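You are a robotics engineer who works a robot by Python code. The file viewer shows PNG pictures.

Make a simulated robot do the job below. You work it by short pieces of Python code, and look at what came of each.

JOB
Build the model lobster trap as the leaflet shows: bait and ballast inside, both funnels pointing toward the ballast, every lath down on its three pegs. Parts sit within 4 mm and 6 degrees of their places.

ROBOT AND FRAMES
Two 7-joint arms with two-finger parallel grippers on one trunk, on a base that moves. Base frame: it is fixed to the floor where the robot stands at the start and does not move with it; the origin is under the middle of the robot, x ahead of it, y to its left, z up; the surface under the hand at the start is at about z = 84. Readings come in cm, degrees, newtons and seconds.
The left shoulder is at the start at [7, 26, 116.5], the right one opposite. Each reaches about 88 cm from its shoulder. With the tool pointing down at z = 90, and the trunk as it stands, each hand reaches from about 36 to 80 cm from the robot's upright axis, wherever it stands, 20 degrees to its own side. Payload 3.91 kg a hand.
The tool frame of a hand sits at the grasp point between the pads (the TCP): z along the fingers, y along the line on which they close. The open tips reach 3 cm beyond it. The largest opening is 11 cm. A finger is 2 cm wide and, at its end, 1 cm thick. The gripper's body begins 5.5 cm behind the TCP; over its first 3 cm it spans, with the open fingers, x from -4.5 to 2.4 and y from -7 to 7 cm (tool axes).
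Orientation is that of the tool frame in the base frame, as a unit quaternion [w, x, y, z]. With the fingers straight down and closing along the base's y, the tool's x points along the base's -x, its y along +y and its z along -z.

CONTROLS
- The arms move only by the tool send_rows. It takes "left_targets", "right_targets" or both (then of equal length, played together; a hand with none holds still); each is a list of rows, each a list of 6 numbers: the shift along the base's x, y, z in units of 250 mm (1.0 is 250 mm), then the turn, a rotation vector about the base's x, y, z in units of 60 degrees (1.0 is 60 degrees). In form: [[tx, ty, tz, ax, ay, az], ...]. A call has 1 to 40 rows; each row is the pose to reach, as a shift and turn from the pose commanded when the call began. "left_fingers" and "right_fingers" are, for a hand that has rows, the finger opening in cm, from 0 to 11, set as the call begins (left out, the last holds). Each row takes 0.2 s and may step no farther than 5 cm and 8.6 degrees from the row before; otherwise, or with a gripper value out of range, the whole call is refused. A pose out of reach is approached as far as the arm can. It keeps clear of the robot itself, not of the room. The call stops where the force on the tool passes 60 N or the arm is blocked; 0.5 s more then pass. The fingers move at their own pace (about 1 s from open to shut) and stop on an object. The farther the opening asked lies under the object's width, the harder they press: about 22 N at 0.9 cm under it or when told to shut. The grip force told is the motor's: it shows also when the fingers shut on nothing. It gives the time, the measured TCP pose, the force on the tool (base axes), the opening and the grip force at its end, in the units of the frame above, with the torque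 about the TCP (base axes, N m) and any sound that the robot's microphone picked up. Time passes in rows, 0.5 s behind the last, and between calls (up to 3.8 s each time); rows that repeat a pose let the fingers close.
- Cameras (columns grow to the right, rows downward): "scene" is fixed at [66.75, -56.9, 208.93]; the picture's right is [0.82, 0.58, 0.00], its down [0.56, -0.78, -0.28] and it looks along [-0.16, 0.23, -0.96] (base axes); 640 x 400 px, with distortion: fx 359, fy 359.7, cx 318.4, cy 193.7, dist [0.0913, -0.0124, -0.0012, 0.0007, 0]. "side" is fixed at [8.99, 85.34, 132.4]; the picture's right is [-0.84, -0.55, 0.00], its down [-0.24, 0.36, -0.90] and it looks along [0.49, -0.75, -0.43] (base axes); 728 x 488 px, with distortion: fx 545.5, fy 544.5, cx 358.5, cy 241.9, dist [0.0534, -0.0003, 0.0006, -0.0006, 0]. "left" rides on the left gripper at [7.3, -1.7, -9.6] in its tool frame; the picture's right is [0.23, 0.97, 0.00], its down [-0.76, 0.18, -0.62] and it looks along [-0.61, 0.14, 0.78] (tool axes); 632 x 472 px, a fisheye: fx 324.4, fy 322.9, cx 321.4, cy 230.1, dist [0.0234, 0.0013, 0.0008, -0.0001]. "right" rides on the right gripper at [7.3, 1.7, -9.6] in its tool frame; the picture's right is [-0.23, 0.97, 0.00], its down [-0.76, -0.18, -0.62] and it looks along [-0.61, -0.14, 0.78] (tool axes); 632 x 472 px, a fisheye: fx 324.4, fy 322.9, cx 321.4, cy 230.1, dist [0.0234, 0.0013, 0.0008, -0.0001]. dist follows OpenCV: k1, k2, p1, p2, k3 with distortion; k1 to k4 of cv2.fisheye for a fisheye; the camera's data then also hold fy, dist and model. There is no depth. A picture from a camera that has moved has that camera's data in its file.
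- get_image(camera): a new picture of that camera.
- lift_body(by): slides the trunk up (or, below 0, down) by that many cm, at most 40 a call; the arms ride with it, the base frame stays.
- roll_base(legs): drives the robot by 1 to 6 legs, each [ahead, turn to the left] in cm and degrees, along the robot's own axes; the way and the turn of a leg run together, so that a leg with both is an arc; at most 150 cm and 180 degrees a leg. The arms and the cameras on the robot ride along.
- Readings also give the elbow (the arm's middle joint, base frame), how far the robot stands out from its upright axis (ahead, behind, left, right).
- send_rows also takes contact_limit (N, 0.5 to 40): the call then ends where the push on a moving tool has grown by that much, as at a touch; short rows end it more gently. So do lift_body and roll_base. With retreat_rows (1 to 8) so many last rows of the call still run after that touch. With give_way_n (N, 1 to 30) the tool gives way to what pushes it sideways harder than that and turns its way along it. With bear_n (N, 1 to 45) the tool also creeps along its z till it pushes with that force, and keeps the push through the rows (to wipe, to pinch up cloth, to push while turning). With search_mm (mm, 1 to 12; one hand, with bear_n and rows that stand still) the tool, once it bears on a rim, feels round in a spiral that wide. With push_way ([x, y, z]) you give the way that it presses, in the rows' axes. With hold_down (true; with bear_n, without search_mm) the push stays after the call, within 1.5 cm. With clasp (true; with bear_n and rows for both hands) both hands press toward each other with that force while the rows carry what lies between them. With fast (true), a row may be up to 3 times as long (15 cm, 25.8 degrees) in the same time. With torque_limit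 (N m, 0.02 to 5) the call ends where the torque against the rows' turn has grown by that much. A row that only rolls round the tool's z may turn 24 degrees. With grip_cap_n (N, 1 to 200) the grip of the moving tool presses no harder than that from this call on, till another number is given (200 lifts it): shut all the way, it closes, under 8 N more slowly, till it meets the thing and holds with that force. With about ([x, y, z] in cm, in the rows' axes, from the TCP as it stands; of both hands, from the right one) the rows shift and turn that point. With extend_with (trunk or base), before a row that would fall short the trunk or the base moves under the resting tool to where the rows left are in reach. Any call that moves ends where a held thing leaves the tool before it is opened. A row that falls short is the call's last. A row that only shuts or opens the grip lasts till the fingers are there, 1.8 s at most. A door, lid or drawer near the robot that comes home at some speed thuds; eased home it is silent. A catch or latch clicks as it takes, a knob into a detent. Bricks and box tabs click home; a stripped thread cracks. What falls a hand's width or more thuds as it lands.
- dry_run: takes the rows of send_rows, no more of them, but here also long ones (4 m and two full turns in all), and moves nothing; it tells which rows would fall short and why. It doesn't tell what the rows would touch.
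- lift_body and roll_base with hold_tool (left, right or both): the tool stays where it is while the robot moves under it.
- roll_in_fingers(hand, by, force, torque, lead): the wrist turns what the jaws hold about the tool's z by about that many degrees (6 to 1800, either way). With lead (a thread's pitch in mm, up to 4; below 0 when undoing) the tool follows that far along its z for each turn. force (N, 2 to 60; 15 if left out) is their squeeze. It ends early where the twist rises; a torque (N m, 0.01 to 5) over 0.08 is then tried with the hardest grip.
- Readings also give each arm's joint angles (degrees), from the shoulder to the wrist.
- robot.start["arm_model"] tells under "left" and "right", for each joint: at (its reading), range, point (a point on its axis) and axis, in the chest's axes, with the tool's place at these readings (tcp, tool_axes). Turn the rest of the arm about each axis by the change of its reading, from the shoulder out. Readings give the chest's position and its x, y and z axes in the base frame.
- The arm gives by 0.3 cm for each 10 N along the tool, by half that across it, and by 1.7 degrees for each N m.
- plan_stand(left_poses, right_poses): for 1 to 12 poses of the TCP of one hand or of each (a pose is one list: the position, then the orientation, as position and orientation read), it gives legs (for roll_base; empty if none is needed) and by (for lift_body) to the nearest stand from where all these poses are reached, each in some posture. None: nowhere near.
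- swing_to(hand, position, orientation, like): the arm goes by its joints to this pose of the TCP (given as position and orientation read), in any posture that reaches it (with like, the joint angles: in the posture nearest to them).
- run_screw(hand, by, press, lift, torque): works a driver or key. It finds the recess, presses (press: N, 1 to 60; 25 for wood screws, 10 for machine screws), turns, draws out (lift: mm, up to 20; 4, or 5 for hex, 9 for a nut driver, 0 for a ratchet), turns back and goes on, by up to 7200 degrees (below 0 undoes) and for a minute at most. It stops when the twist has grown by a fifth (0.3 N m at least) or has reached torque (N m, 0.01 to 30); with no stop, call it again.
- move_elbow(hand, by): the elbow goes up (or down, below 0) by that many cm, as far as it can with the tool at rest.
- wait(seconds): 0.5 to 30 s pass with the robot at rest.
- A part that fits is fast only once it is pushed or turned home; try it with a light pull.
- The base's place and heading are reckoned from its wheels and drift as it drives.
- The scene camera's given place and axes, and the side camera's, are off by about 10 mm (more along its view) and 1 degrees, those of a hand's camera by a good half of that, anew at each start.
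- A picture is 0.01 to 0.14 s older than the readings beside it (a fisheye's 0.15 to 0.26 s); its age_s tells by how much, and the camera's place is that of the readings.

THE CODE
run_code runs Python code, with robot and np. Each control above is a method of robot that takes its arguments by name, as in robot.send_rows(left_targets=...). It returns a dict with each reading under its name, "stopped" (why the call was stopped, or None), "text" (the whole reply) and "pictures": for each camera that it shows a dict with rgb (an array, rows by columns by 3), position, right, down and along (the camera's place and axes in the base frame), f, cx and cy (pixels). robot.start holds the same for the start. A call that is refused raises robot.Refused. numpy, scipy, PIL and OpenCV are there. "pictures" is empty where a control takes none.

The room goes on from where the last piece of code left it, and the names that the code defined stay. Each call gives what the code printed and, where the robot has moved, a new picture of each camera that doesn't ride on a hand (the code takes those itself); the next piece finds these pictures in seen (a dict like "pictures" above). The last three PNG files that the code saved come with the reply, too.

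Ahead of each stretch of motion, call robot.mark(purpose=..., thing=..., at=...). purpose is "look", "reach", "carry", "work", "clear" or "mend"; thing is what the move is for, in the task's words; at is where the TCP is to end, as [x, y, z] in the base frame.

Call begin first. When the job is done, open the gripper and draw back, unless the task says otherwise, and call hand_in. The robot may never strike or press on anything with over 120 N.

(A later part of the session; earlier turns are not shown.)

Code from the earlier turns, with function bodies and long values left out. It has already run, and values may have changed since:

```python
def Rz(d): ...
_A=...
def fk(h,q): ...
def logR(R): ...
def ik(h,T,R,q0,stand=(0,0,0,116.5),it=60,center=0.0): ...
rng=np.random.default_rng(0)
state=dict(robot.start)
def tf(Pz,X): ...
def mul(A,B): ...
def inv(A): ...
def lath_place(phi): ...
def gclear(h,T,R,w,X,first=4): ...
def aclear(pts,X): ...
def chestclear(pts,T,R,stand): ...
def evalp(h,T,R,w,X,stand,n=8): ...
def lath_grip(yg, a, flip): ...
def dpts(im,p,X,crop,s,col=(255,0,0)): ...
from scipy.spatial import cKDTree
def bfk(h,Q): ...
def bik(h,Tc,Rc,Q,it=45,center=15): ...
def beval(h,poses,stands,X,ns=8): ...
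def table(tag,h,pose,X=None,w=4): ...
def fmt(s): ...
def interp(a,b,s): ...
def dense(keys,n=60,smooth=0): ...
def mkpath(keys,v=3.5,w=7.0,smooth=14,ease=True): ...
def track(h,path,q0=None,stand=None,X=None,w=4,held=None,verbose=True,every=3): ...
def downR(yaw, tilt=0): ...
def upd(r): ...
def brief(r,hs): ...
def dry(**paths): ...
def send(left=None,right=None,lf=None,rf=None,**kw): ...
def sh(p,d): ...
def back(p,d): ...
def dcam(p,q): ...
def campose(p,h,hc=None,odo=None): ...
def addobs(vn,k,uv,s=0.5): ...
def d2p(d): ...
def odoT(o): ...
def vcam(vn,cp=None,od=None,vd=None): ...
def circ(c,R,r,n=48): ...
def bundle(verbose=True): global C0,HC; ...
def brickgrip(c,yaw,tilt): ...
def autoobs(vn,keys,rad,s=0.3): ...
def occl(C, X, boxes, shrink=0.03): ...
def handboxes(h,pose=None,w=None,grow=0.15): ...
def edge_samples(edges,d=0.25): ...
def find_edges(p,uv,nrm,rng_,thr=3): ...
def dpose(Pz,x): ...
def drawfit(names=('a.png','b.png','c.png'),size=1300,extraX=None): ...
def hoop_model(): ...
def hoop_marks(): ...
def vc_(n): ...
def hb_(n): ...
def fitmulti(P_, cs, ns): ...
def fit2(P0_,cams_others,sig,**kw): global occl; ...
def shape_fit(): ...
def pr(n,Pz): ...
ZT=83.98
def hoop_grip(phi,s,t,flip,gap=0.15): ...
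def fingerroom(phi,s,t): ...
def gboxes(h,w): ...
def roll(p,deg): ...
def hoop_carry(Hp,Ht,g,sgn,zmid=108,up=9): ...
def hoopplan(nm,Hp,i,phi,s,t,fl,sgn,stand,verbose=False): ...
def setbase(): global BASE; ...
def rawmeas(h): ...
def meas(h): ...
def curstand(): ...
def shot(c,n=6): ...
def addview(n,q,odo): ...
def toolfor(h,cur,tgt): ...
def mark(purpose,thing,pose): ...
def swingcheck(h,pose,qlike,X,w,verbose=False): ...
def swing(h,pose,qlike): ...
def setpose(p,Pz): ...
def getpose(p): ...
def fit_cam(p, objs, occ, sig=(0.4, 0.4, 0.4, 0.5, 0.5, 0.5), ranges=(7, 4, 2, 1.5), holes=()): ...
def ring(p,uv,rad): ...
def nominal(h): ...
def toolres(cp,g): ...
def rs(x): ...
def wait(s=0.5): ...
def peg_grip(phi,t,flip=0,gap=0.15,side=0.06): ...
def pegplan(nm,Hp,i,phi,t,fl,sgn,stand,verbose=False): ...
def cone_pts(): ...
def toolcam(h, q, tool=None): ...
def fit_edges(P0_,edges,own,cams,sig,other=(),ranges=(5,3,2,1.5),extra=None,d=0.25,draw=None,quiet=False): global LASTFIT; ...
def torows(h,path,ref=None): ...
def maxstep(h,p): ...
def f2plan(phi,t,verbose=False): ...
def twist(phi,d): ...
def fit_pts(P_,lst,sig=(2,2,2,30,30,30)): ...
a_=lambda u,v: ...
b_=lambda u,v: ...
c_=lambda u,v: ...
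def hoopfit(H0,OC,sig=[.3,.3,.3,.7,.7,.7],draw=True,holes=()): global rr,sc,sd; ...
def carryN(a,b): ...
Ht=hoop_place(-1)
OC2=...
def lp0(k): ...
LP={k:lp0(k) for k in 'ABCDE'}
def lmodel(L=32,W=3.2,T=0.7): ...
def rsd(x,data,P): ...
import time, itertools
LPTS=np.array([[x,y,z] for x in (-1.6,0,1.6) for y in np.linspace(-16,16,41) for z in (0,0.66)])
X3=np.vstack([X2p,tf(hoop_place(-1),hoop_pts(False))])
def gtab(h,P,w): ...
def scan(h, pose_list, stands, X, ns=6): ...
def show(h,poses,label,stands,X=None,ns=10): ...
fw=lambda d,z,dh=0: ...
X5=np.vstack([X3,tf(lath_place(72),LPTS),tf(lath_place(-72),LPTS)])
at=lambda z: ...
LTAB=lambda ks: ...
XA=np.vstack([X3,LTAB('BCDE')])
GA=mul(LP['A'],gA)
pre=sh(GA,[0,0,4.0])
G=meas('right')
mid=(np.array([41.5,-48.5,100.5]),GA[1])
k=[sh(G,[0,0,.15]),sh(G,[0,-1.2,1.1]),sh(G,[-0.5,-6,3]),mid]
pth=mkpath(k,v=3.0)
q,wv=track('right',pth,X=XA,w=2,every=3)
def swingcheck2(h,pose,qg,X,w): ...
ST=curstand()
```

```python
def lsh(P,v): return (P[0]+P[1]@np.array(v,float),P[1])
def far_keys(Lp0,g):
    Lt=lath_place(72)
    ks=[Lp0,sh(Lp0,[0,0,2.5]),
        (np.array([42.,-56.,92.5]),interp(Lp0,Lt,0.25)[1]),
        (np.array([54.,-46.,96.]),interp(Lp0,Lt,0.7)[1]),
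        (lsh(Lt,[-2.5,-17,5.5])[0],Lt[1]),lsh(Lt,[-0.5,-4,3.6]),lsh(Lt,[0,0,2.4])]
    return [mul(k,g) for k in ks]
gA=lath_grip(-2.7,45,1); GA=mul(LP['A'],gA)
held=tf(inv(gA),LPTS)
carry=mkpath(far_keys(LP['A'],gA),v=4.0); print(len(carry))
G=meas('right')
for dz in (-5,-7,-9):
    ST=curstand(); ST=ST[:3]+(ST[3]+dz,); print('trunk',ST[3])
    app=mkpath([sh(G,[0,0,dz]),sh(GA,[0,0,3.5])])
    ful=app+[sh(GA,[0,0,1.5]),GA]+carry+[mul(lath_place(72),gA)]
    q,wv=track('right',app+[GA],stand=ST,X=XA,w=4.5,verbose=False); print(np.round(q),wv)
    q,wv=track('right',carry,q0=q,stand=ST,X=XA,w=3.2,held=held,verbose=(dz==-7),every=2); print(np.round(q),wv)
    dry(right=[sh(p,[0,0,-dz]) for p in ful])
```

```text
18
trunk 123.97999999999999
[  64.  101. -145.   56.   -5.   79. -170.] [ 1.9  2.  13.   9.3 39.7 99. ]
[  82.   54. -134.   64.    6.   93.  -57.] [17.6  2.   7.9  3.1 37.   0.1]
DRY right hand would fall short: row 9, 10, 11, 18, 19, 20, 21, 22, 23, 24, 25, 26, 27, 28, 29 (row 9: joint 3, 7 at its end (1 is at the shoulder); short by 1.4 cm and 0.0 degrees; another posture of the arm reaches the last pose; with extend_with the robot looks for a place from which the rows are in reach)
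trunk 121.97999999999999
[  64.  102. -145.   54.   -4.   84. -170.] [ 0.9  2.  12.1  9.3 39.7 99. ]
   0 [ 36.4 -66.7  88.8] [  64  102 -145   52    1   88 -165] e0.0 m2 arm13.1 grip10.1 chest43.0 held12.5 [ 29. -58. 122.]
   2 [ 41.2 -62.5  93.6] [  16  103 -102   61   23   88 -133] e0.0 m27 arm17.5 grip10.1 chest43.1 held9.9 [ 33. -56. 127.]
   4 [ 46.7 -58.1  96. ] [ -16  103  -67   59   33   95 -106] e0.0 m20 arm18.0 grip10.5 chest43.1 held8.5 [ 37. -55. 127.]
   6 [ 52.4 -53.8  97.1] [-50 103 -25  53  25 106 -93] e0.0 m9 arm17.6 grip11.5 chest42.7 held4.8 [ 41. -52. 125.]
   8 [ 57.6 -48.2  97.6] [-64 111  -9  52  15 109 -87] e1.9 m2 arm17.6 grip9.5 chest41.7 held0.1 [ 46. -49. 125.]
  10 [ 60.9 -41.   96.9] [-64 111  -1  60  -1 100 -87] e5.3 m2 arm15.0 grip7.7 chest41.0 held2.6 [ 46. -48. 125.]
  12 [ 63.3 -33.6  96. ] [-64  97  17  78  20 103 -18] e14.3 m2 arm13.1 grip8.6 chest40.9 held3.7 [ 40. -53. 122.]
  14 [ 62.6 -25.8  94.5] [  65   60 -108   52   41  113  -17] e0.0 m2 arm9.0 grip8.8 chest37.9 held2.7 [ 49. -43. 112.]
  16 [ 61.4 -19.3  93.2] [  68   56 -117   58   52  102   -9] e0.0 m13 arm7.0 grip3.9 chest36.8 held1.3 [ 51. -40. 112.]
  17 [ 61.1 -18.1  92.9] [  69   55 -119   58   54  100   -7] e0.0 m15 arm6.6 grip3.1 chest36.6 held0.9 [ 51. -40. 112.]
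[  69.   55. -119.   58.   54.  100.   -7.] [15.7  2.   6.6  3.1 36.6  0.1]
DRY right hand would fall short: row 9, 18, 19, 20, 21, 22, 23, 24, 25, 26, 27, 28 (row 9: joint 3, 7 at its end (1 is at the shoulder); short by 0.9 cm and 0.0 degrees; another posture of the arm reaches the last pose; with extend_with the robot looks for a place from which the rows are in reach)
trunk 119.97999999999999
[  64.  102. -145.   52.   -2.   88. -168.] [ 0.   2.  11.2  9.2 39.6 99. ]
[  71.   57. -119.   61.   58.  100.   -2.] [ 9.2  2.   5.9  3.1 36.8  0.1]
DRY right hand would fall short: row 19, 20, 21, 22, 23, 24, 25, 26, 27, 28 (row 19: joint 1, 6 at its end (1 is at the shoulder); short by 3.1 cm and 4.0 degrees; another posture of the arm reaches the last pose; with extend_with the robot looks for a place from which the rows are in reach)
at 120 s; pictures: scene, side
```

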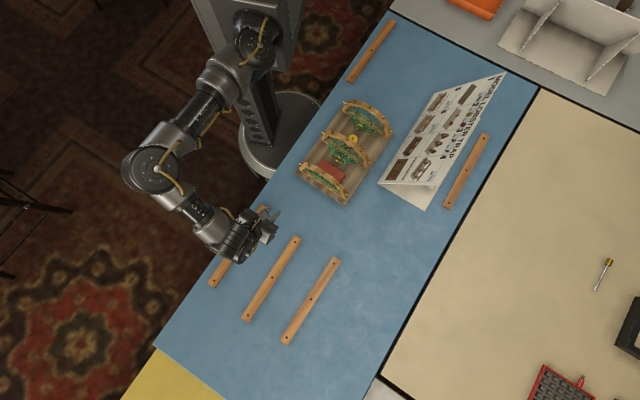

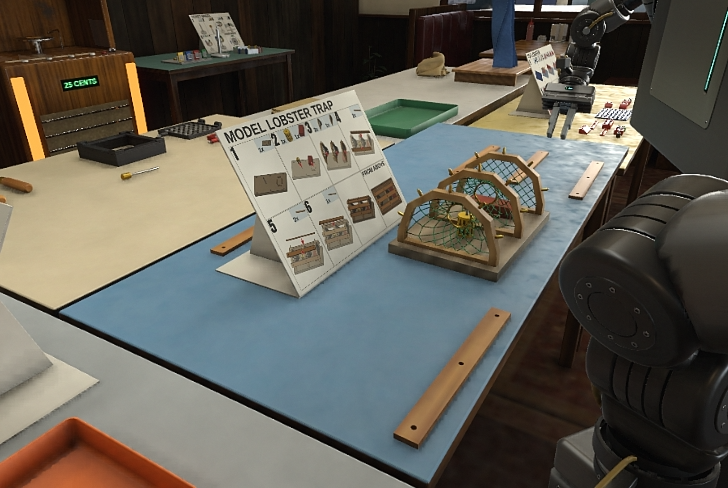

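```python
def far_keys(Lp0,g):
    Lt=lath_place(72)
    ks=[Lp0,sh(Lp0,[0,0,2.5]),
        (np.array([44.,-59.,92.5]),interp(Lp0,Lt,0.25)[1]),
        (np.array([57.,-52.,95.]),interp(Lp0,Lt,0.75)[1]),
        (lsh(Lt,[-1.5,-25,4.8])[0],Lt[1]),lsh(Lt,[-0.5,-5,3.8]),lsh(Lt,[0,0,2.4])]
    return [mul(k,g) for k in ks]
carry=mkpath(far_keys(LP['A'],gA),v=4.0); print(len(carry))
ST=curstand()
for q0 in ([-34,73,-46,24,6,97,-163],[-50,75,-30,28,20,94,-150]):
    q0=ik('right',*GA,q0,ST,60,0)[0]; print(np.round(q0))
    q,wv=track('right',carry,q0=q0,stand=ST,X=XA,w=3.2,held=held,every=1); print(np.round(q),wv)
```

```text
20
[ -41.   75.  -39.   31.    6.   92. -163.]
   0 [ 36.4 -66.8  88.8] [ -53   76  -28   35   18   91 -151] e0.0 m13 arm13.1 grip10.1 chest42.2 held12.4 [ 28. -57. 121.]
   1 [ 39.2 -65.9  91.4] [ -55   80  -27   36   28   93 -135] e0.0 m11 arm15.5 grip9.6 chest42.8 held10.5 [ 30. -57. 122.]
   2 [ 42.3 -64.8  93.4] [ -45   84  -37   37   27   96 -128] e0.0 m19 arm17.3 grip9.7 chest43.4 held9.0 [ 32. -56. 123.]
   3 [ 45.5 -63.5  95. ] [  -7   83  -70   29   32  105 -113] e0.0 m10 arm17.8 grip10.4 chest43.3 held8.2 [ 35. -55. 121.]
   4 [ 48.4 -62.2  95.6] [  23   79 -100   21   25  113 -112] e0.0 m2 arm17.8 grip10.3 chest42.9 held7.7 [ 37. -53. 119.]
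   5 [ 51.1 -60.9  95.9] [  55   74 -141   20   -4  113 -135] e0.5 m2 arm18.1 grip10.5 chest42.2 held7.8 [ 42. -51. 120.]
   6 [ 53.8 -59.5  96.1] [  67   72 -145   18  -10  113 -133] e6.8 m2 arm21.2 grip10.5 chest42.1 held8.1 [ 44. -49. 121.]
   7 [ 56.6 -58.2  96.4] [  77   73 -142   24    3  113 -109] e11.0 m2 arm23.4 grip9.2 chest42.3 held8.8 [ 45. -49. 124.]
   8 [ 59.1 -56.3  96.5] [  76   73 -145   19   -1  113 -106] e10.3 m2 arm24.6 grip8.3 chest42.3 held7.4 [ 45. -49. 123.]
   9 [ 60.7 -52.7  96.2] [ 139   79 -145   59  -38   82 -117] e39.8 m2 arm30.4 grip7.5 chest41.6 held4.5 [ 41. -52. 134.]
  10 [ 61.7 -49.   95.8] [ 106   45 -145   28  -82  113 -170] e43.3 m2 arm25.3 grip6.6 chest38.0 held2.3 [ 55. -33. 134.]
  11 [ 62.8 -45.2  95.4] [ 105   62 -145   26  -51  113 -137] e32.6 m2 arm28.3 grip5.9 chest41.0 held2.8 [ 50. -44. 132.]
  12 [ 63.2 -41.4  95. ] [  74   63 -140   30   -6  113  -83] e7.7 m2 arm17.1 grip5.3 chest40.3 held3.2 [ 49. -44. 122.]
  13 [ 63.1 -37.5  94.8] [  54   68 -101   35   64  113   -7] e10.3 m2 arm16.2 grip5.8 chest39.9 held3.1 [ 46. -47. 118.]
  14 [ 62.9 -33.6  94.5] [  73   55 -139   35   -7  113  -82] e2.7 m2 arm12.2 grip7.3 chest38.4 held2.9 [ 51. -40. 120.]
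  15 [ 62.7 -29.7  94.3] [  69   52 -133   37    0  113  -72] e0.3 m2 arm9.4 grip9.7 chest37.3 held2.8 [ 52. -38. 118.]
  16 [ 62.5 -25.8  94. ] [  70   52 -130   43    3  108  -66] e0.0 m7 arm9.0 grip8.6 chest36.9 held2.5 [ 52. -38. 118.]
  17 [ 62.  -21.9  93.6] [  71   51 -129   49    6  102  -61] e0.0 m13 arm8.5 grip6.1 chest36.5 held1.9 [ 52. -38. 119.]
  18 [ 61.4 -19.3  93.1] [  71   51 -129   53    8   97  -59] e0.0 m18 arm8.1 grip3.9 chest36.1 held1.2 [ 53. -37. 119.]
  19 [ 61.1 -18.1  92.9] [  71   50 -128   55    9   96  -57] e0.0 m19 arm7.9 grip3.1 chest35.9 held0.9 [ 53. -37. 119.]
[  71.   50. -128.   55.    9.   96.  -57.] [43.3  2.   7.9  3.1 35.9  0.9]
[ -41.   73.  -39.   29.   17.   93. -153.]
   0 [ 36.4 -66.8  88.8] [ -49   74  -32   31   28   94 -141] e0.0 m17 arm13.1 grip10.1 chest41.8 held12.4 [ 27. -57. 119.]
   1 [ 39.2 -65.9  91.4] [ -50   78  -31   33   35   96 -128] e0.0 m16 arm15.5 grip9.6 chest42.6 held10.5 [ 29. -57. 121.]
   2 [ 42.3 -64.8  93.4] [ -41   83  -39   34   32   98 -123] e0.0 m17 arm17.3 grip9.7 chest43.3 held9.0 [ 32. -56. 122.]
   3 [ 45.5 -63.5  95. ] [  -9   82  -68   28   34  106 -111] e0.0 m9 arm17.8 grip10.4 chest43.3 held8.2 [ 34. -55. 121.]
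   4 [ 48.4 -62.2  95.6] [  23   79 -100   21   25  112 -112] e0.0 m3 arm17.8 grip10.3 chest42.9 held7.7 [ 37. -53. 119.]
   5 [ 51.1 -60.9  95.9] [  55   74 -141   20   -4  113 -135] e0.5 m2 arm18.1 grip10.5 chest42.2 held7.8 [ 42. -51. 120.]
   6 [ 53.8 -59.5  96.1] [  65   73 -145   18   -7  113 -130] e5.6 m2 arm21.0 grip10.5 chest42.1 held8.1 [ 44. -49. 121.]
   7 [ 56.6 -58.2  96.4] [  55   80 -118   25   52  113  -61] e8.1 m2 arm23.7 grip9.2 chest42.9 held8.8 [ 41. -52. 122.]
   8 [ 59.1 -56.3  96.5] [  92   72 -145   30   -5  113 -114] e18.7 m2 arm26.5 grip8.3 chest42.2 held7.4 [ 46. -48. 127.]
   9 [ 60.7 -52.7  96.2] [  96   74 -145   38   11  113  -89] e17.7 m2 arm27.1 grip7.5 chest42.2 held4.5 [ 45. -49. 128.]
  10 [ 61.7 -49.   95.8] [ 107   83 -145   60   31   90  -52] e22.8 m2 arm27.2 grip6.6 chest42.1 held2.3 [ 41. -53. 128.]
  11 [ 62.8 -45.2  95.4] [  72   75 -118   35   34  113  -48] e13.9 m2 arm24.5 grip5.9 chest41.9 held2.8 [ 45. -49. 124.]
  12 [ 63.2 -41.4  95. ] [  95   65 -145   34  -29  113 -110] e19.5 m2 arm26.0 grip5.3 chest41.1 held3.2 [ 49. -45. 128.]
  13 [ 63.1 -37.5  94.8] [  89   53 -145   36  -45  113 -127] e16.8 m2 arm21.5 grip5.8 chest39.0 held3.1 [ 53. -38. 126.]
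  14 [ 62.9 -33.6  94.5] [  73   55 -139   35   -7  113  -82] e2.7 m2 arm12.2 grip7.3 chest38.4 held2.9 [ 51. -40. 120.]
  15 [ 62.7 -29.7  94.3] [  69   52 -133   37    0  113  -72] e0.3 m2 arm9.4 grip9.7 chest37.3 held2.8 [ 52. -38. 118.]
  16 [ 62.5 -25.8  94. ] [  70   52 -130   43    3  108  -66] e0.0 m7 arm9.0 grip8.6 chest36.9 held2.5 [ 52. -38. 118.]
  17 [ 62.  -21.9  93.6] [  71   51 -129   49    6  102  -61] e0.0 m13 arm8.5 grip6.1 chest36.5 held1.9 [ 52. -38. 119.]
  18 [ 61.4 -19.3  93.1] [  71   51 -129   53    8   97  -59] e0.0 m18 arm8.1 grip3.9 chest36.1 held1.2 [ 53. -37. 119.]
  19 [ 61.1 -18.1  92.9] [  71   50 -128   55    9   96  -57] e0.0 m19 arm7.9 grip3.1 chest35.9 held0.9 [ 53. -37. 119.]
[  71.   50. -128.   55.    9.   96.  -57.] [22.8  2.   7.9  3.1 35.9  0.9]
at 120 s; pictures: none, as the robot has not moved
```

```python
def arc(phi,dy,off): return lsh(lath_place(phi),[0,dy,off])
def far_keys(Lp0,g):
    ks=[Lp0,sh(Lp0,[0,0,2.5]),
        (np.array([41.,-55.,95.]),interp(Lp0,lath_place(72),0.08)[1]),
        (np.array([50.,-43.,101.5]),lath_place(18)[1]),
        arc(40,-14,5.0),arc(60,-4,4.2),arc(72,0,3.4),arc(72,0,2.3)]
    return [mul(k,g) for k in ks]
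carry=mkpath(far_keys(LP['A'],gA),v=4.0); print(len(carry))
q0=ik('right',*GA,[-34,73,-46,24,6,97,-163],ST,60,0)[0]
q,wv=track('right',carry,q0=q0,stand=ST,X=XA,w=3.2,held=held,every=1); print(np.round(q),wv)
ST9=ST[:3]+(ST[3]-9,)
q,wv=track('right',carry,q0=[64,102,-145,52,-2,88,-168],stand=ST9,X=XA,w=3.2,held=held,every=1); print(np.round(q),wv)
```

```text
19
   0 [ 36.3 -66.7  88.8] [ -55   76  -27   36   18   91 -151] e0.0 m11 arm13.1 grip10.2 chest42.2 held12.6 [ 28. -57. 121.]
   1 [ 37.7 -64.9  91.9] [ -56   74  -23   33   56   95 -112] e0.0 m10 arm16.1 grip11.3 chest41.9 held11.8 [ 27. -57. 120.]
   2 [ 39.4 -62.7  94.5] [-61  76 -17  37  74  96 -92] e0.0 m5 arm18.4 grip12.5 chest42.3 held11.6 [ 27. -58. 121.]
   3 [ 41.2 -60.4  97. ] [-64  77  -9  40  82 101 -77] e0.5 m2 arm19.1 grip14.3 chest42.6 held11.0 [ 28. -58. 122.]
   4 [ 43.2 -57.8  99. ] [-64  79  -1  44  82 107 -68] e1.5 m2 arm19.3 grip15.6 chest42.8 held8.5 [ 30. -57. 123.]
   5 [ 45.4 -55.  100.5] [-64  81   3  48  82 109 -60] e2.2 m2 arm19.9 grip16.5 chest43.0 held5.7 [ 31. -57. 124.]
   6 [ 47.6 -52.2 102. ] [-64  84   5  51  82 109 -53] e2.7 m2 arm20.4 grip17.7 chest43.1 held3.2 [ 33. -56. 125.]
   7 [ 49.8 -49.4 103.4] [-64  88   6  54  82 108 -47] e3.0 m2 arm21.1 grip19.0 chest43.1 held2.0 [ 35. -56. 126.]
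   8 [ 51.8 -46.1 103.9] [-48 116 -54  76  74  66 -78] e0.0 m10 arm26.8 grip19.4 chest40.5 held2.9 [ 45. -48. 137.]
   9 [ 53.4 -42.7 103.5] [-46 118 -46  80  58  69 -82] e0.0 m20 arm26.2 grip18.8 chest39.7 held2.9 [ 45. -48. 139.]
  10 [ 55.1 -39.3 102.9] [-48 119 -36  82  47  71 -81] e0.0 m18 arm24.8 grip17.4 chest39.2 held2.6 [ 46. -47. 138.]
  11 [ 56.7 -35.8 102.3] [-52 119 -24  82  38  74 -80] e0.0 m14 arm23.5 grip15.6 chest39.0 held3.0 [ 47. -46. 137.]
  12 [ 58.3 -32.4 101.5] [-59 119 -11  80  30  76 -77] e0.0 m7 arm21.8 grip13.5 chest38.9 held3.3 [ 48. -45. 136.]
  13 [ 59.4 -29.  100.1] [-64 117  10  81 -10  79 -97] e1.3 m2 arm19.8 grip11.1 chest38.6 held3.2 [ 49. -45. 134.]
  14 [ 60.4 -25.7  98.5] [-64 107  24  86 -17  94 -86] e13.2 m2 arm19.0 grip9.1 chest39.2 held3.6 [ 45. -49. 132.]
  15 [ 61.3 -22.6  96.7] [ -64  115   29   87  -70   84 -130] e15.2 m2 arm18.5 grip6.2 chest37.9 held2.9 [ 48. -45. 134.]
  16 [ 61.8 -20.   94.9] [-64 145 -43  91  82  42 -33] e15.8 m2 arm20.5 grip3.9 chest34.7 held2.3 [ 54. -32. 140.]
  17 [ 61.8 -18.4  93.4] [-64 130 -24  83  82  59   4] e18.7 m2 arm20.2 grip3.4 chest37.5 held1.7 [ 52. -40. 137.]
  18 [ 61.  -18.1  92.9] [ 51  46 -97  40  57 113  -4] e0.0 m2 arm5.8 grip3.1 chest33.3 held0.8 [ 50. -36. 111.]
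[ 51.  46. -97.  40.  57. 113.  -4.] [18.7  2.   5.8  3.1 33.3  0.8]
   0 [ 36.3 -66.7  88.8] [  56  104 -138   55    8   88 -159] e0.0 m9 arm13.1 grip10.2 chest42.9 held12.6 [ 28. -58. 122.]
   1 [ 37.7 -64.9  91.9] [  39  107 -123   62   20   86 -146] e0.0 m24 arm16.1 grip11.3 chest42.5 held11.8 [ 28. -58. 126.]
   2 [ 39.4 -62.7  94.5] [  25  109 -111   68   29   84 -136] e0.0 m31 arm18.7 grip12.5 chest42.1 held11.6 [ 29. -57. 128.]
   3 [ 41.2 -60.4  97. ] [  15  112 -102   73   35   82 -128] e0.0 m33 arm21.2 grip14.3 chest41.6 held11.0 [ 31. -56. 131.]
   4 [ 43.2 -57.8  99. ] [   6  115  -93   77   38   81 -121] e0.0 m32 arm22.9 grip15.6 chest40.9 held8.5 [ 32. -54. 133.]
   5 [ 45.4 -55.  100.5] [  -1  118  -85   81   39   80 -115] e0.0 m29 arm23.9 grip16.5 chest40.2 held5.7 [ 34. -53. 135.]
   6 [ 47.6 -52.2 102. ] [  -5  120  -77   84   38   79 -109] e0.0 m27 arm25.2 grip17.7 chest39.5 held3.2 [ 35. -52. 136.]
   7 [ 49.8 -49.4 103.4] [  -9  122  -70   86   37   79 -103] e0.0 m25 arm26.4 grip19.0 chest38.8 held2.0 [ 36. -51. 137.]
   8 [ 51.8 -46.1 103.9] [-13 123 -62  88  35  79 -98] e0.0 m24 arm26.6 grip19.4 chest38.1 held2.9 [ 38. -49. 138.]
   9 [ 53.4 -42.7 103.5] [-18 123 -53  89  32  79 -93] e0.0 m24 arm26.2 grip18.8 chest37.7 held2.9 [ 40. -48. 137.]
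  10 [ 55.1 -39.3 102.9] [-24 123 -44  89  28  79 -88] e0.0 m24 arm24.8 grip17.4 chest37.5 held2.6 [ 42. -48. 136.]
  11 [ 56.7 -35.8 102.3] [-29 122 -33  89  24  80 -83] e0.0 m25 arm23.5 grip15.6 chest37.6 held3.0 [ 43. -47. 135.]
  12 [ 58.3 -32.4 101.5] [-37 121 -21  87  20  81 -78] e0.0 m26 arm21.8 grip13.5 chest37.7 held3.3 [ 45. -46. 133.]
  13 [ 59.4 -29.  100.1] [-47 120  -8  85  16  83 -72] e0.0 m19 arm19.7 grip11.1 chest38.0 held3.2 [ 47. -45. 131.]
  14 [ 60.4 -25.7  98.5] [-58 120   7  81  13  85 -67] e0.0 m8 arm17.4 grip9.1 chest38.2 held3.6 [ 49. -44. 127.]
  15 [ 61.3 -22.6  96.7] [-64 120  25  81 -36  85 -98] e3.0 m2 arm15.8 grip6.2 chest37.6 held2.9 [ 50. -43. 126.]
  16 [ 61.8 -20.   94.9] [-64 110  34  90 -39  91 -89] e11.5 m2 arm13.6 grip3.9 chest38.4 held2.3 [ 47. -48. 124.]
  17 [ 61.8 -18.4  93.4] [-64 138 -19  84  82  61 -12] e9.1 m2 arm13.8 grip3.4 chest35.9 held1.7 [ 54. -35. 129.]
  18 [ 61.  -18.1  92.9] [-64 122  13  87  20  92 -44] e10.1 m2 arm12.7 grip3.1 chest37.3 held0.8 [ 50. -43. 126.]
[-64. 122.  13.  87.  20.  92. -44.] [11.5  2.  12.7  3.1 35.9  0.8]
at 120 s; pictures: none, as the robot has not moved
```

```python
def family(h,P,ST,n=200,X=None):
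    rg=_A[h][5]; out=[]
    for i in range(n):
        q,e,pts,axs=ik(h,*P,rng.uniform(rg[:,0],rg[:,1]),ST,60,0)
        if e<0.05 and not any(np.abs(q-o[0]).max()<9 for o in out): out.append((q,pts))
    return sorted(out,key=lambda o:(o[0][1]>90,o[0][4]))
ST=curstand()
for off in ([0,0,0],[0,0,4.5],[0,0,6]):
    P=sh(GA,off); print(off)
    for q,pts in family('right',P,ST,150):
        if q[5]>0: print('  ',np.round(q),np.round(pts[3]),swingcheck2('right',P,q,np.vstack([XA,LTAB('A')]),2) if off[2] else '')
```

```text
[0, 0, 0]
   [-14.  73. -69.  18. -31. 100. 163.] [ 32. -54. 115.] 
   [-23.  75. -58.  25. -24.  96. 170.] [ 31. -55. 117.] 
   [ -41.   75.  -40.   31.    1.   92. -167.] [ 29. -57. 119.] 
   [ -41.   74.  -39.   29.   15.   93. -155.] [ 28. -57. 118.] 
   [ -39.   71.  -41.   25.   25.   96. -145.] [ 27. -56. 116.] 
   [ -28.   65.  -44.   10.   34.  106. -136.] [ 27. -54. 112.] 
   [168. 108. 108.  15. -32. 102. 162.] [ 32. -54. 114.] 
   [157. 105. 123.  25. -24.  96. 170.] [ 31. -55. 117.] 
   [ 140.  104.  140.   31.   -0.   92. -168.] [ 29. -57. 119.] 
   [ 138.  106.  141.   30.   11.   93. -158.] [ 28. -57. 118.] 
   [ 146.  112.  138.   18.   31.  100. -139.] [ 27. -56. 115.] 
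[0, 0, 4.5]
   [ -2.  74. -93.  14. -54. 113. 139.] [ 33. -54. 116.] (array([15.1,  3.7, 39.5, 91.4,  3.3]), np.float64(22.5))
   [-16.  80. -69.  26. -48. 101. 147.] [ 33. -55. 120.] (array([15.1,  3.6, 39.5, 91.4,  5.2]), np.float64(24.3))
   [-27.  81. -55.  30. -44.  97. 152.] [ 32. -56. 121.] (array([14.9,  3.5, 39.5, 91.4,  6.2]), np.float64(25.6))
   [-35.  82. -46.  33. -41.  95. 155.] [ 32. -56. 122.] (array([14.8,  3.4, 39.5, 91.3,  6.9]), np.float64(26.8))
   [-47.  82. -33.  35. -37.  93. 160.] [ 32. -57. 122.] (array([14.6,  3.2, 39.5, 91.1,  7.7]), np.float64(28.6))
   [-60.  82. -19.  39. -30.  91. 166.] [ 31. -57. 123.] (array([14. ,  2.8, 39.5, 90.6,  8.7]), np.float64(31.0))
   [ -61.   74.  -19.   34.   40.   94. -131.] [ 26. -58. 121.] (array([12. ,  2.8, 39.5, 89.7, 14.8]), np.float64(42.9))
   [ -51.   71.  -24.   26.   49.  101. -121.] [ 26. -57. 118.] (array([12.4,  3.3, 39.5, 90.5, 16.4]), np.float64(45.9))
   [ -41.   67.  -25.   17.   53.  110. -115.] [ 26. -56. 115.] (array([13.2,  3.8, 39.5, 91.2, 18.1]), np.float64(49.1))
   [165. 100. 110.  26. -48. 101. 147.] [ 33. -55. 119.] (array([15.1,  3.9, 39.5, 91.4, 69. ]), np.float64(211.9))
   [157.  99. 120.  29. -45.  98. 151.] [ 33. -56. 120.] (array([15.1,  3.9, 39.5, 91.3, 70.3]), np.float64(216.5))
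   [138.  98. 142.  34. -39.  94. 158.] [ 32. -56. 122.] (array([15.2,  3.9, 39.5, 91.2, 72.7]), np.float64(224.8))
[0, 0, 6]
   [ -0.  77. -96.  18. -58. 113. 135.] [ 34. -54. 117.] (array([16.6,  5.2, 39.5, 92.9,  2.1]), np.float64(21.1))
   [ -6.  80. -84.  24. -56. 106. 139.] [ 34. -55. 119.] (array([16.6,  5.2, 39.5, 92.9,  3.1]), np.float64(21.7))
   [-31.  83. -51.  32. -48.  98. 148.] [ 33. -56. 122.] (array([16.3,  4.8, 39.5, 92.9,  5.7]), np.float64(24.5))
   [-52.  84. -29.  36. -43.  94. 154.] [ 32. -57. 123.] (array([15.8,  4.3, 39.5, 92.4,  7.1]), np.float64(27.3))
   [-61.  83. -19.  38. -40.  93. 157.] [ 32. -57. 124.] (array([15.4,  4. , 39.5, 92. ,  7.7]), np.float64(28.9))
   [ -60.   72.  -16.   30.   50.   99. -119.] [ 25. -58. 120.] (array([12.8,  4.3, 39.5, 91.3, 15.9]), np.float64(45.7))
   [ -50.   69.  -18.   23.   56.  107. -112.] [ 25. -57. 118.] (array([13.5,  4.9, 39.5, 92.2, 17.5]), np.float64(48.6))
   [163.  98. 111.  28. -52. 101. 143.] [ 33. -56. 121.] (array([16.6,  5.4, 39.5, 92.9, 68.7]), np.float64(209.7))
   [134.  96. 145.  35. -44.  95. 152.] [ 32. -56. 123.] (array([16.6,  5.4, 39.5, 92.8, 72.3]), np.float64(221.7))
at 120 s; pictures: none, as the robot has not moved
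```

```python
def swingpath(h,q0,qg,ST,X,w,held=None,verbose=False):
    o3=np.array([ST[0],ST[1],ST[3]]); Rs=Rz(ST[2]); wv=[99,99,99,99,99,0]; tr=cKDTree(X); Ps=[]
    for s in np.linspace(0,1,31):
        t,R,pts,_=fk(h,np.array(q0)+(np.array(qg)-q0)*s); Ps.append((o3+Rs@t,Rs@R,pts@Rs.T+o3))
    a,b=Ps[0][0],Ps[-1][0]
    for i,(T,R,pw) in enumerate(Ps):
        u=np.clip((T-a)@(b-a)/((b-a)@(b-a)),0,1); Y=None if held is None else tf((T,R),held)
        v=[aclear(pw,X),min(gclear(h,T,R,w,X,0)),chestclear(pw,T,R,ST),99 if Y is None else tr.query(Y)[0].min(),99 if Y is None else Y[:,2].min()-ZT]
        wv=[min(x,y) for x,y in zip(wv,v)]+[max(wv[5],np.linalg.norm(T-a-u*(b-a)))]
        if verbose and i%3==0: print('  ',np.round(T),np.round(v,1),'' if Y is None else np.round(Y[[0,-1]]).tolist())
    return np.round(wv,1),round(float(np.linalg.norm(np.diff([p[0] for p in Ps],axis=0),axis=1).sum()),1)
for lift in ([1,2,6],[3,6,12]):
    Pl=sh(GA,lift); q0=ik('right',*Pl,[45,108,-125,63,10,86,-155],ST9,60,0)[0]; print(lift,np.round(q0))
    for e in (arc(45,-6,7),arc(55,-4,6),arc(36,-10,8)):
        P=mul(e,gA)
        for ql in ([69,55,-119,58,54,100,-7],[76,52,-132,62,0,94,-66],[76,52,-132,62,-40,94,-100]):
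            qg,err,_,_=ik('right',*P,ql,ST9,60,0); print('   ',np.round(P[0]),np.round(qg),round(err,1),swingpath('right',q0,qg,ST9,XA,3.2,held))
```

```text
[1, 2, 6] [  37.  109. -119.   64.   13.   85. -154.]
    [ 61. -24. 102.] [ 113.   64. -131.   77.  -76.   74. -130.] 0.0 (array([ 3.3, -0.9, 38.1,  0.1, -5.4, 12.7]), 56.6)
    [ 61. -24. 102.] [ 116.   64. -137.   79.  -69.   75. -125.] 0.0 (array([ 3. , -0.9, 38. ,  0.2, -5.6, 12.7]), 56.6)
    [ 61. -24. 102.] [ 121.   64. -145.   82.  -58.   77. -117.] 0.0 (array([ 2.6, -1. , 37.9,  0.1, -5.8, 12.7]), 56.6)
    [ 62. -22.  99.] [  90.   60. -142.   63.   82.   95.    6.] 0.0 (array([ 5.5,  0. , 38.6,  0.1, -3. ,  8.7]), 53.9)
    [ 62. -22.  99.] [ 109.   57. -144.   73.  -51.   86. -111.] 0.0 (array([ 1.3, -1.6, 37.7,  0.1, -6.6, 11.9]), 57.2)
    [ 62. -22.  99.] [ 110.   57. -145.   74.  -48.   86. -108.] 0.0 (array([ 1.3, -1.5, 37.7,  0.1, -6.6, 11.8]), 57.1)
    [ 59. -28. 105.] [ 132.   71. -144.   85.  -75.   69. -132.] 0.0 (array([ 4. , -0.6, 38.5,  0.1, -4.9, 13.6]), 55.0)
    [ 59. -28. 105.] [ 130.   71. -142.   84.  -77.   68. -133.] 0.0 (array([ 4.2, -0.7, 38.6,  0.2, -4.7, 13.5]), 54.9)
    [ 59. -28. 105.] [ 132.   71. -145.   85.  -75.   69. -132.] 0.0 (array([ 4. , -0.7, 38.5,  0.1, -4.9, 13.6]), 55.0)
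[3, 6, 12] [  21.  118. -104.   78.   20.   82. -144.]
    [ 61. -24. 102.] [ 113.   64. -131.   77.  -76.   74. -130.] 0.0 (array([ 3.7, -0.5, 38.1,  0.1, -4.2, 14.2]), 54.5)
    [ 61. -24. 102.] [ 116.   64. -137.   79.  -69.   75. -125.] 0.0 (array([ 3.3, -0.4, 38. ,  0.1, -4.4, 14.2]), 54.5)
    [ 61. -24. 102.] [ 121.   64. -145.   82.  -58.   77. -117.] 0.0 (array([ 2.8, -0.5, 37.9,  0. , -4.6, 14.2]), 54.7)
    [ 62. -22.  99.] [  90.   60. -142.   63.   82.   95.    6.] 0.0 (array([ 5.8, -0.1, 38.6,  0.1, -1.2,  9.3]), 50.1)
    [ 62. -22.  99.] [ 109.   57. -144.   73.  -51.   86. -111.] 0.0 (array([ 0.9, -1.5, 37.7,  0.1, -5.8, 14. ]), 56.0)
    [ 62. -22.  99.] [ 110.   57. -145.   74.  -48.   86. -108.] 0.0 (array([ 1. , -1.5, 37.7,  0.1, -5.8, 13.9]), 55.9)
    [ 59. -28. 105.] [ 132.   71. -144.   85.  -75.   69. -132.] 0.0 (array([ 4.7,  0.2, 38.5,  0.2, -3.5, 14.8]), 52.7)
    [ 59. -28. 105.] [ 130.   71. -142.   84.  -77.   68. -133.] 0.0 (array([ 5. ,  0.4, 38.6,  0.1, -3.3, 14.7]), 52.5)
    [ 59. -28. 105.] [ 132.   71. -145.   85.  -75.   69. -132.] 0.0 (array([ 4.7,  0.2, 38.5,  0.2, -3.5, 14.8]), 52.7)
at 120 s; pictures: none, as the robot has not moved
```

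```python
def track2(h,path,q0,stand,X,w,held=None,pref=1.0,verbose=True,every=1):
    # local search along the swivel for a posture with joint margin and (pref>0) a low elbow
    q=np.array(q0,float); rg=_A[h][5]; tr=cKDTree(X); worst=[0,99,99,99,99,99]
    for i,(T,R) in enumerate(path):
        q,e,pts,axs=ik(h,T,R,q,stand,30,0); best=None
        t,r,p_,a_=fk(h,q); J=np.r_[np.cross(a_,t-p_).T,20*a_.T]; n=np.linalg.svd(J)[2][-1]
        for s in (-18,-9,0,9,18):
            q2,e2,pts2,_=ik(h,T,R,q+s*n,stand,20,0); m=np.minimum(q2-rg[:,0],rg[:,1]-q2)
            c=e2*30+pref*pts2[3,2]+(np.clip(20-m,0,None)**2).sum()*0.05
            if best is None or c<best[0]: best=(c,q2,e2,pts2,m.min())
        _,q,e,pts,m=best
        a=aclear(pts,X); g=min(gclear(h,T,R,w,X)); c=chestclear(pts,T,R,stand); hc=99 if held is None else tr.query(tf((T,R),held))[0].min()
        worst=[max(worst[0],e),min(worst[1],m),min(worst[2],a),min(worst[3],g),min(worst[4],c),min(worst[5],hc)]
        if verbose and (i%every==0 or i==len(path)-1): print('  %2d'%i,np.round(T,1),np.round(q).astype(int),'e%.1f m%.0f arm%.1f grip%.1f chest%.1f held%.1f'%(e,m,a,g,c,hc),np.round(pts[3]))
    return q,np.round(worst,1)
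def far_keys(Lp0,g):
    ks=[Lp0,sh(Lp0,[0.3,0,2.5]),
        (np.array([46.,-57.,89.5]),Rz(-2)),
        (np.array([53.,-51.,97.5]),Rz(-5)@lath_place(8)[1]),
        (np.array([56.5,-41.,100.]),Rz(-3)@lath_place(25)[1]),
        arc(52,-11,4.8),arc(66,-3,4.0),arc(72,0,3.3),arc(72,0,2.3)]
    return [mul(k,g) for k in ks]
carry=mkpath(far_keys(LP['A'],gA),v=4.0); print(len(carry))
q0=ik('right',*GA,[-41,74,-39,29,15,93,-155],ST,60,0)[0]
q,wv=track2('right',carry,q0,ST,XA,3.2,held); print(wv)
q,wv=track('right',carry,q0,ST,XA,3.2,held,verbose=False); print(np.round(q),wv)
```

```text
19
   0 [ 36.6 -66.8  88.7] [ -49   74  -32   31   29   94 -141] e0.0 m17 arm13.0 grip9.9 chest41.7 held12.2 [ 27. -57. 119.]
   1 [ 39.6 -65.2  90.4] [ -51   75  -28   33   44   93 -122] e0.0 m15 arm14.7 grip9.3 chest42.0 held9.2 [ 28. -57. 120.]
   2 [ 42.8 -63.4  91.5] [ -45   75  -30   32   56   93 -107] e0.0 m21 arm15.7 grip9.2 chest42.1 held6.3 [ 29. -57. 119.]
   3 [ 45.8 -61.6  92.9] [-37  76 -34  31  67  94 -91] e0.0 m17 arm16.8 grip9.6 chest42.3 held5.6 [ 30. -56. 119.]
   4 [ 48.3 -59.8  95.2] [-48  84 -31  40  67  85 -89] e0.0 m17 arm18.9 grip11.3 chest43.2 held7.5 [ 32. -57. 123.]
   5 [ 50.5 -57.9  97.6] [-45  87 -34  42  73  85 -78] e0.0 m11 arm21.2 grip13.7 chest43.5 held8.8 [ 34. -56. 125.]
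   6 [ 52.7 -55.8  99.8] [-34  93 -47  48  73  81 -74] e0.0 m11 arm23.3 grip15.8 chest43.6 held6.6 [ 36. -55. 128.]
   7 [ 54.5 -52.7 101.1] [-39 100 -44  57  64  78 -79] e0.0 m20 arm24.5 grip17.2 chest43.1 held4.3 [ 39. -54. 131.]
   8 [ 56.  -49.3 101.9] [-47 104 -35  60  62  79 -73] e0.0 m19 arm25.2 grip17.5 chest42.4 held2.7 [ 41. -52. 132.]
   9 [ 57.4 -45.8 102.3] [-49 108 -29  66  50  80 -77] e0.0 m17 arm24.7 grip17.1 chest41.6 held3.5 [ 43. -51. 134.]
  10 [ 58.3 -42.1 101.8] [-51 112 -21  71  31  81 -86] e0.0 m15 arm23.5 grip15.9 chest40.7 held3.6 [ 45. -49. 135.]
  11 [ 59.  -38.5 101. ] [-57 113  -9  73  13  82 -93] e0.0 m9 arm22.0 grip14.7 chest40.1 held3.4 [ 46. -48. 134.]
  12 [ 59.7 -34.8 100.2] [-64 115   3  73   0  83 -96] e0.2 m2 arm20.5 grip14.3 chest39.5 held3.5 [ 48. -46. 133.]
  13 [ 60.4 -31.1  99.4] [-64 117   1  77  16  80 -78] e2.2 m2 arm20.8 grip12.8 chest39.0 held3.7 [ 49. -45. 134.]
  14 [ 61.  -27.6  98.1] [-64 115  13  83   9  84 -72] e7.6 m2 arm19.6 grip10.4 chest38.7 held3.9 [ 48. -46. 133.]
  15 [ 61.6 -24.2  96.5] [ -64  135    9   79  -44   94 -141] e15.2 m2 arm15.3 grip7.9 chest35.7 held3.0 [ 54. -35. 138.]
  16 [ 61.9 -20.8  94.8] [-64 126   6  86   4  93 -71] e14.8 m2 arm15.8 grip4.7 chest37.0 held2.4 [ 51. -41. 136.]
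  17 [ 61.8 -18.6  93.4] [-64 137 -25  83  82  57 -16] e16.5 m2 arm18.9 grip3.5 chest36.3 held1.7 [ 53. -36. 138.]
  18 [ 61.  -18.1  92.9] [-64 140 -28  88  82  54 -19] e16.7 m2 arm18.1 grip3.1 chest35.4 held0.8 [ 54. -34. 139.]
[16.7  2.  13.   3.1 35.4  0.8]
[-64. 111.  22.  83. -16.  96. -73.] [29.9  2.  13.   3.1 35.7  0.8]
at 120 s; pictures: none, as the robot has not moved
```

```python
def ik5(h,T,R,q0,stand,it=25):
    Rs=Rz(stand[2]); o=np.array([stand[0],stand[1],stand[3]]); Tc=Rs.T@(T-o); Rc=Rs.T@R; q=np.array(q0,float); fr=np.array([1,1,1,1,0,1,1.])
    for k in range(it):
        t,r,pts,axs=fk(h,q); e=np.r_[Tc-t,20*logR(Rc@r.T)]; n=np.linalg.norm(e)
        if n<0.03: break
        J=np.r_[np.cross(axs,t-pts).T,20*axs.T]*fr
        if n>8: e=e*8/n
        q=q+np.degrees(J.T@np.linalg.solve(J@J.T+0.2*np.eye(6),e))
    return q,n,pts@Rs.T+o
def wrap(a): return (a+180)%360-180
def swmap(h,path,stand,qs,every=1,q5s=range(-80,81,20)):
    rg=_A[h][5]; cur={v:np.r_[qs[:4],v,qs[5],qs[6]-qs[4]+v].astype(float) for v in q5s}
    for v in q5s: cur[v][2]+=(v-qs[4])*0.5
    print('    ',''.join('%15d'%v for v in q5s))
    for i,P in enumerate(path):
        row=''
        for v in q5s:
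            q,n,pts=ik5(h,*P,cur[v],stand,40)
            if n<0.1:
                cur[v]=q.copy()
                if q[1]>90: q=np.r_[q[0]+180,180-q[1],q[2]+180,q[3:]]
                q=wrap(q); m=np.minimum(q-rg[:,0],rg[:,1]-q); row+='%5d,%2d m%3d(%d)'%(q[0],q[1],m.min(),m.argmin()+1)
            else: row+='%16s'%'-'
        if i%every==0: print('%2d'%i,row,np.round(P[0]))
def far_keys(Lp0,g):
    ks=[Lp0,sh(Lp0,[0.3,0,2.2]),
        (np.array([46.,-56.,88.5]),Rz(-8)@lath_place(10)[1]),
        (np.array([54.,-48.,92.]),Rz(-20)@lath_place(25)[1]),
        (np.array([58.5,-38.,97.]),Rz(-8)@lath_place(40)[1]),
        arc(58,-11,4.6),arc(68,-3,4.0),arc(72,0,3.3),arc(72,0,2.3)]
    return [mul(k,g) for k in ks]
carry=mkpath(far_keys(LP['A'],gA),v=4.0); print(len(carry))
swmap('right',[GA]+carry,ST,np.array([-41,74,-39,29,15,93,-155.]))
q,wv=track2('right',carry,q0,ST,XA,3.2,held); print(wv)
```

```text
18
                 -80            -60            -40            -20              0             20             40             60             80
 0                -               -               -  -27,75 m -2(7)  -40,75 m  4(7)  -40,72 m 20(6)               -               -               - [ 36. -67.  87.]
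 1                -               -  -11,75 m 14(6)  -40,79 m -3(7)  -52,78 m  5(7)  -51,75 m 14(1)  -39,69 m 14(6)               -               - [ 37. -67.  89.]
 2                -               -  -20,82 m  6(7)  -56,82 m -3(7)  -67,81 m -1(1)  -63,80 m  2(1)  -50,76 m 15(1)               -               - [ 40. -65.  90.]
 3                -   21,77 m 14(6)  -23,85 m -3(7)  -68,85 m -2(1)  -78,84 m-12(1)  -70,83 m -4(1)  -52,80 m 13(1)  -31,72 m 14(6)               - [ 43. -63.  91.]
 4                -   33,81 m  7(7)  -21,87 m -2(7)  -90,87 m-24(1) -100,86 m-34(1)  -84,85 m-18(1)  -54,84 m 11(1)  -31,78 m 23(6)               - [ 46. -61.  92.]
 5                -   48,84 m -4(7)    2,89 m  7(7) -139,87 m-73(1) -141,87 m-75(1) -128,87 m-62(1)  -59,87 m  6(1)  -23,82 m 24(5)               - [ 49. -58.  93.]
 6    57,69 m  0(6)   66,84 m  0(7)  129,88 m-26(3)  179,87 m -9(1) -177,86 m-111(1)  174,87 m -4(1)  132,89 m -2(3)    4,86 m 24(5)   -7,71 m  1(6) [ 51. -55.  94.]
 7    69,72 m  2(7)   83,83 m  8(7)  120,85 m-28(3)  148,85 m -5(3)  152,84 m  5(3)  144,84 m  3(3)  120,85 m-15(3)   57,85 m 10(3)    3,76 m  4(5) [ 54. -53.  95.]
 8    77,66 m -8(3)   93,78 m -1(3)  112,81 m-21(3)  126,81 m-26(3)  131,81 m-16(3)  126,81 m-15(3)  112,82 m-25(3)   79,82 m -9(3)   16,76 m  4(5) [ 56. -50.  96.]
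 9                -   96,71 m -8(3)  107,75 m-18(3)  116,76 m-30(3)  119,76 m-28(3)  116,77 m-27(3)  105,78 m-31(3)   80,79 m -4(3)               - [ 58. -47.  98.]
10                -   95,64 m-13(3)  104,69 m-17(3)  110,71 m-24(3)  112,72 m-29(3)  109,73 m-29(3)   99,75 m-21(3)   74,76 m  7(3)               - [ 59. -43.  99.]
11                -   93,58 m-14(3)  100,64 m-14(3)  104,67 m-18(3)  105,68 m-22(3)  103,70 m-21(3)   94,71 m-13(3)   72,72 m 12(3)               - [ 60. -40.  99.]
12                -   91,54 m-13(3)   96,60 m-10(3)   99,63 m-13(3)  100,65 m-15(3)   97,66 m-15(3)   88,68 m -7(3)   69,68 m 12(6)               - [ 61. -36.  98.]
13                -   88,48 m-13(3)   92,56 m -6(3)   94,59 m -7(3)   94,61 m -9(3)   91,63 m -7(3)   83,64 m  0(3)   64,64 m  8(6)               - [ 61. -32.  98.]
14                -   84,43 m-13(3)   88,51 m -2(3)   89,56 m -1(3)   88,58 m -1(3)   85,60 m  0(3)   76,60 m  9(3)   58,59 m  3(6)               - [ 62. -28.  97.]
15                -   80,38 m-12(3)   83,48 m  2(3)   84,52 m  4(3)   82,55 m  5(3)   78,56 m  9(3)   70,57 m 14(6)   53,54 m  0(6)               - [ 62. -25.  96.]
16                -   76,33 m-12(3)   79,44 m  7(3)   78,49 m 11(3)   76,51 m 13(3)   72,53 m 16(3)   64,52 m 12(6)   48,47 m -6(6)               - [ 62. -21.  94.]
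17                -   73,30 m-11(3)   76,41 m 10(3)   75,47 m 15(3)   73,49 m 17(3)   68,50 m 17(6)   61,49 m 12(6)   46,43 m -8(6)               - [ 62. -19.  93.]
18                -   74,32 m -5(3)   75,42 m 12(3)   75,47 m 16(3)   72,49 m 17(3)   68,50 m 18(6)   61,49 m 14(6)   48,44 m -2(6)               - [ 61. -18.  93.]
   0 [ 36.8 -66.6  88.6] [ -48   74  -32   31   28   93 -141] e0.0 m18 arm12.9 grip9.7 chest41.7 held12.1 [ 27. -57. 119.]
   1 [ 39.8 -64.7  89.9] [ -48   76  -31   34   42   92 -121] e0.0 m18 arm14.1 grip8.5 chest42.1 held8.5 [ 28. -57. 120.]
   2 [ 43.  -62.7  90.7] [ -42   77  -36   34   51   91 -104] e0.0 m24 arm14.8 grip7.7 chest42.3 held5.2 [ 30. -57. 120.]
   3 [ 46.  -60.5  91.6] [-32  79 -44  35  59  91 -89] e0.0 m24 arm15.3 grip7.9 chest42.5 held3.9 [ 31. -56. 120.]
   4 [ 48.7 -58.   92.6] [-21  81 -55  37  65  89 -74] e0.0 m19 arm15.7 grip8.2 chest42.6 held4.7 [ 33. -56. 120.]
   5 [ 51.3 -55.3  93.7] [ -3  83 -74  41  68  85 -63] e0.0 m16 arm16.4 grip9.1 chest42.8 held5.7 [ 35. -55. 121.]
   6 [ 53.7 -52.6  94.9] [  25   83 -101   42   71   85  -53] e0.0 m13 arm17.2 grip10.1 chest42.7 held4.0 [ 37. -54. 122.]
   7 [ 55.7 -49.6  96.2] [  44   81 -116   43   72   90  -44] e0.0 m12 arm17.2 grip11.4 chest42.4 held3.0 [ 39. -53. 122.]
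   8 [ 57.6 -46.5  97.6] [  61   79 -128   45   68   95  -42] e0.0 m16 arm17.9 grip11.6 chest42.0 held3.4 [ 41. -52. 123.]
   9 [ 59.3 -43.3  98.7] [  65   76 -126   46   64  101  -38] e0.0 m14 arm18.5 grip11.9 chest41.4 held4.3 [ 43. -50. 122.]
  10 [ 60.3 -39.6  98.8] [  67   73 -127   47   63  103  -33] e0.0 m12 arm17.5 grip11.5 chest40.7 held4.5 [ 45. -49. 122.]
  11 [ 60.8 -35.8  98.3] [  68   69 -127   49   61  103  -30] e0.0 m12 arm16.1 grip11.4 chest40.0 held4.1 [ 46. -47. 121.]
  12 [ 61.3 -32.   97.8] [  69   65 -126   50   57  104  -28] e0.0 m11 arm14.9 grip12.5 chest39.1 held3.7 [ 48. -45. 121.]
  13 [ 61.7 -28.3  97. ] [  71   61 -129   51   48  102  -33] e0.0 m13 arm14.4 grip10.7 chest38.4 held3.3 [ 50. -43. 120.]
  14 [ 62.  -24.6  95.8] [  69   57 -126   51   43  101  -33] e0.0 m14 arm12.6 grip8.2 chest37.4 held2.8 [ 51. -41. 119.]
  15 [ 62.1 -21.   94.4] [  66   53 -122   49   37  101  -33] e0.0 m14 arm10.2 grip5.1 chest36.3 held2.5 [ 51. -39. 117.]
  16 [ 61.8 -18.6  93.4] [  64   50 -120   48   34  101  -33] e0.0 m14 arm8.5 grip3.6 chest35.5 held1.7 [ 52. -37. 116.]
  17 [ 61.  -18.1  92.9] [  62   50 -118   48   40  101  -26] e0.0 m14 arm7.9 grip3.1 chest35.1 held0.8 [ 51. -37. 115.]
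[ 0.  11.3  7.9  3.1 35.1  0.8]
at 120 s; pictures: none, as the robot has not moved
```

```python
def scan2(h,pose_list,stands,X,ns=10,q2max=88):
    out=[]
    for P in pose_list:
        _,_,s,Q=beval(h,[P]*len(stands),stands,X,ns)
        out.append(np.minimum(s,(q2max-Q[:,:,1])*1.5).max(1))
    return np.min(out,0)
t0=time.time()
L2=[(d,dh,z) for d in (8,12,16,19) for dh in (-30,-20,-10) for z in (135,142)]
S=[fw(d,z,dh) for d,dh,z in L2]
def pm(ph,g): return [mul(lath_place(ph),g),mul(lath_place(ph),sh(g,[0,0,2.5]))]
tab={}
g=lath_grip(-3,45,1)
tab['f72']=scan2('right',pm(72,g),S,X3,14)
tab['carry']=scan2('right',[mul(k,g) for k in (arc(45,-14,4.6),(np.array([54.,-47.,100.]),lath_place(25)[1]))],S,X3,14)
tab['A45']=scan2('right',[mul(LP['A'],g)],S,X3,14)
tab['B45']=scan2('right',[mul(LP['B'],g)],S,X3,14)
for a in (20,40):
    g=lath_grip(0 if a<30 else -2,a,1)
    tab['Rn72_%d'%a]=scan2('right',pm(-72,g),S,X3,14); tab['Rn36_%d'%a]=scan2('right',pm(-36,g),S,X5,14); tab['B%d'%a]=scan2('right',[mul(LP['B'],g)],S,X3,14)
for a in (-30,-45):
    g=lath_grip(0 if a>-40 else 3,a,1)
    tab['Ln72%d'%a]=scan2('left',pm(-72,g),S,X3,14); tab['Ln36%d'%a]=scan2('left',pm(-36,g),S,X5,14); tab['D%d'%a]=scan2('left',[mul(LP['D'],g)],S,X3,14)
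print(' '*20,*['%7s'%k for k in tab])
for i,s in enumerate(S): print('%-20s'%str(tuple(np.round(s).astype(int).tolist())),*['%7d'%round(tab[k][i]) for k in tab])
print(time.time()-t0)
```

```text
f72   carry     A45     B45 Rn72_20 Rn36_20     B20 Rn72_40 Rn36_40     B40 Ln72-30 Ln36-30    D-30 Ln72-45 Ln36-45    D-45
(11, 1, -6, 135)         -99       7      11     -99      17     -99      15      20     -99     -99      21       0      14      30       8      21
(11, 1, -6, 142)         -99       9     -99     -99      30       4     -99      30       3     -99      21      17      28      30      21      30
(11, 2, 4, 135)           13       6       9     -99      17     -99      19      20     -99     -99      21      -1      16      30       9      28
(11, 2, 4, 142)          -99      11     -99     -99      30     -99      12      20       8     -99      20      17      30      30      26      30
(10, 3, 14, 135)          17       7     -99     -99      19     -99      19      22     -99     -99      20      -4      21      30       9      30
(10, 3, 14, 142)           8      10     -99     -99      27     -99      14      30       7     -99      19      15      30      30      27      30
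(15, 2, -6, 135)          13       5      14     -99      17     -99      19      20     -99     -99      20      -6      12      30       2      11
(15, 2, -6, 142)         -99       9     -99     -99      30     -99      24      30       8     -99      19      15      26      30      21      30
(14, 3, 4, 135)           15       2      11     -99      19     -99      17      21     -99     -99      20      -6      13      30       3      25
(14, 3, 4, 142)            9      10     -99     -99      30     -99      24      30       6     -99      19      13      27      30      23      30
(14, 4, 14, 135)          18       2     -99     -99      20     -99      22      24     -99     -99      19      -6      16      30       3      27
(14, 4, 14, 142)          17      12     -99     -99      23     -99      22      14       7     -99      18      12      30      30      23      30
(19, 2, -6, 135)          14     -99      16     -99       7     -99       4      20     -99     -99      19      -6      10      30       1      12
(19, 2, -6, 142)           9       5     -99     -99      30     -99      20      30       6     -99      18      11      24      30      21      25
(18, 4, 4, 135)           14     -99       6     -99      21     -99      14      23     -99     -99      19      -6      10      30       1      22
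(18, 4, 4, 142)           15       2     -99     -99      27     -99      22      30       6     -99      18      10      24      30      22      30
(18, 5, 14, 135)          20     -32     -99     -99      17     -99      21      22     -99     -99      19      -6      12      30       1      23
(18, 5, 14, 142)          18       6     -99     -99      17     -99      21      26       7     -99      17      10      26      30      22      30
(22, 3, -6, 135)          13     -99      17     -99      20     -99      10      21     -99     -99      18     -19      10      30      -1      13
(22, 3, -6, 142)          13     -99     -99     -99       7     -99      23      30       5     -99      16       9      23      30      21      26
(21, 4, 4, 135)           19     -48       5     -99      22     -99      13      25     -99     -99      19      -6       9      30       1      20
(21, 4, 4, 142)           14       5     -99     -99      15     -99      24      30       6     -99      17       8      23      30      22      30
(21, 6, 14, 135)          25     -32     -99     -99     -99     -99      14      20     -99     -99      19      -6      10      30       1      21
(21, 6, 14, 142)          18       2     -99     -99      16     -99      23      22       8     -99      17      10      24      29      22      30
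7.120404243469238
at 120 s; pictures: none, as the robot has not moved
```

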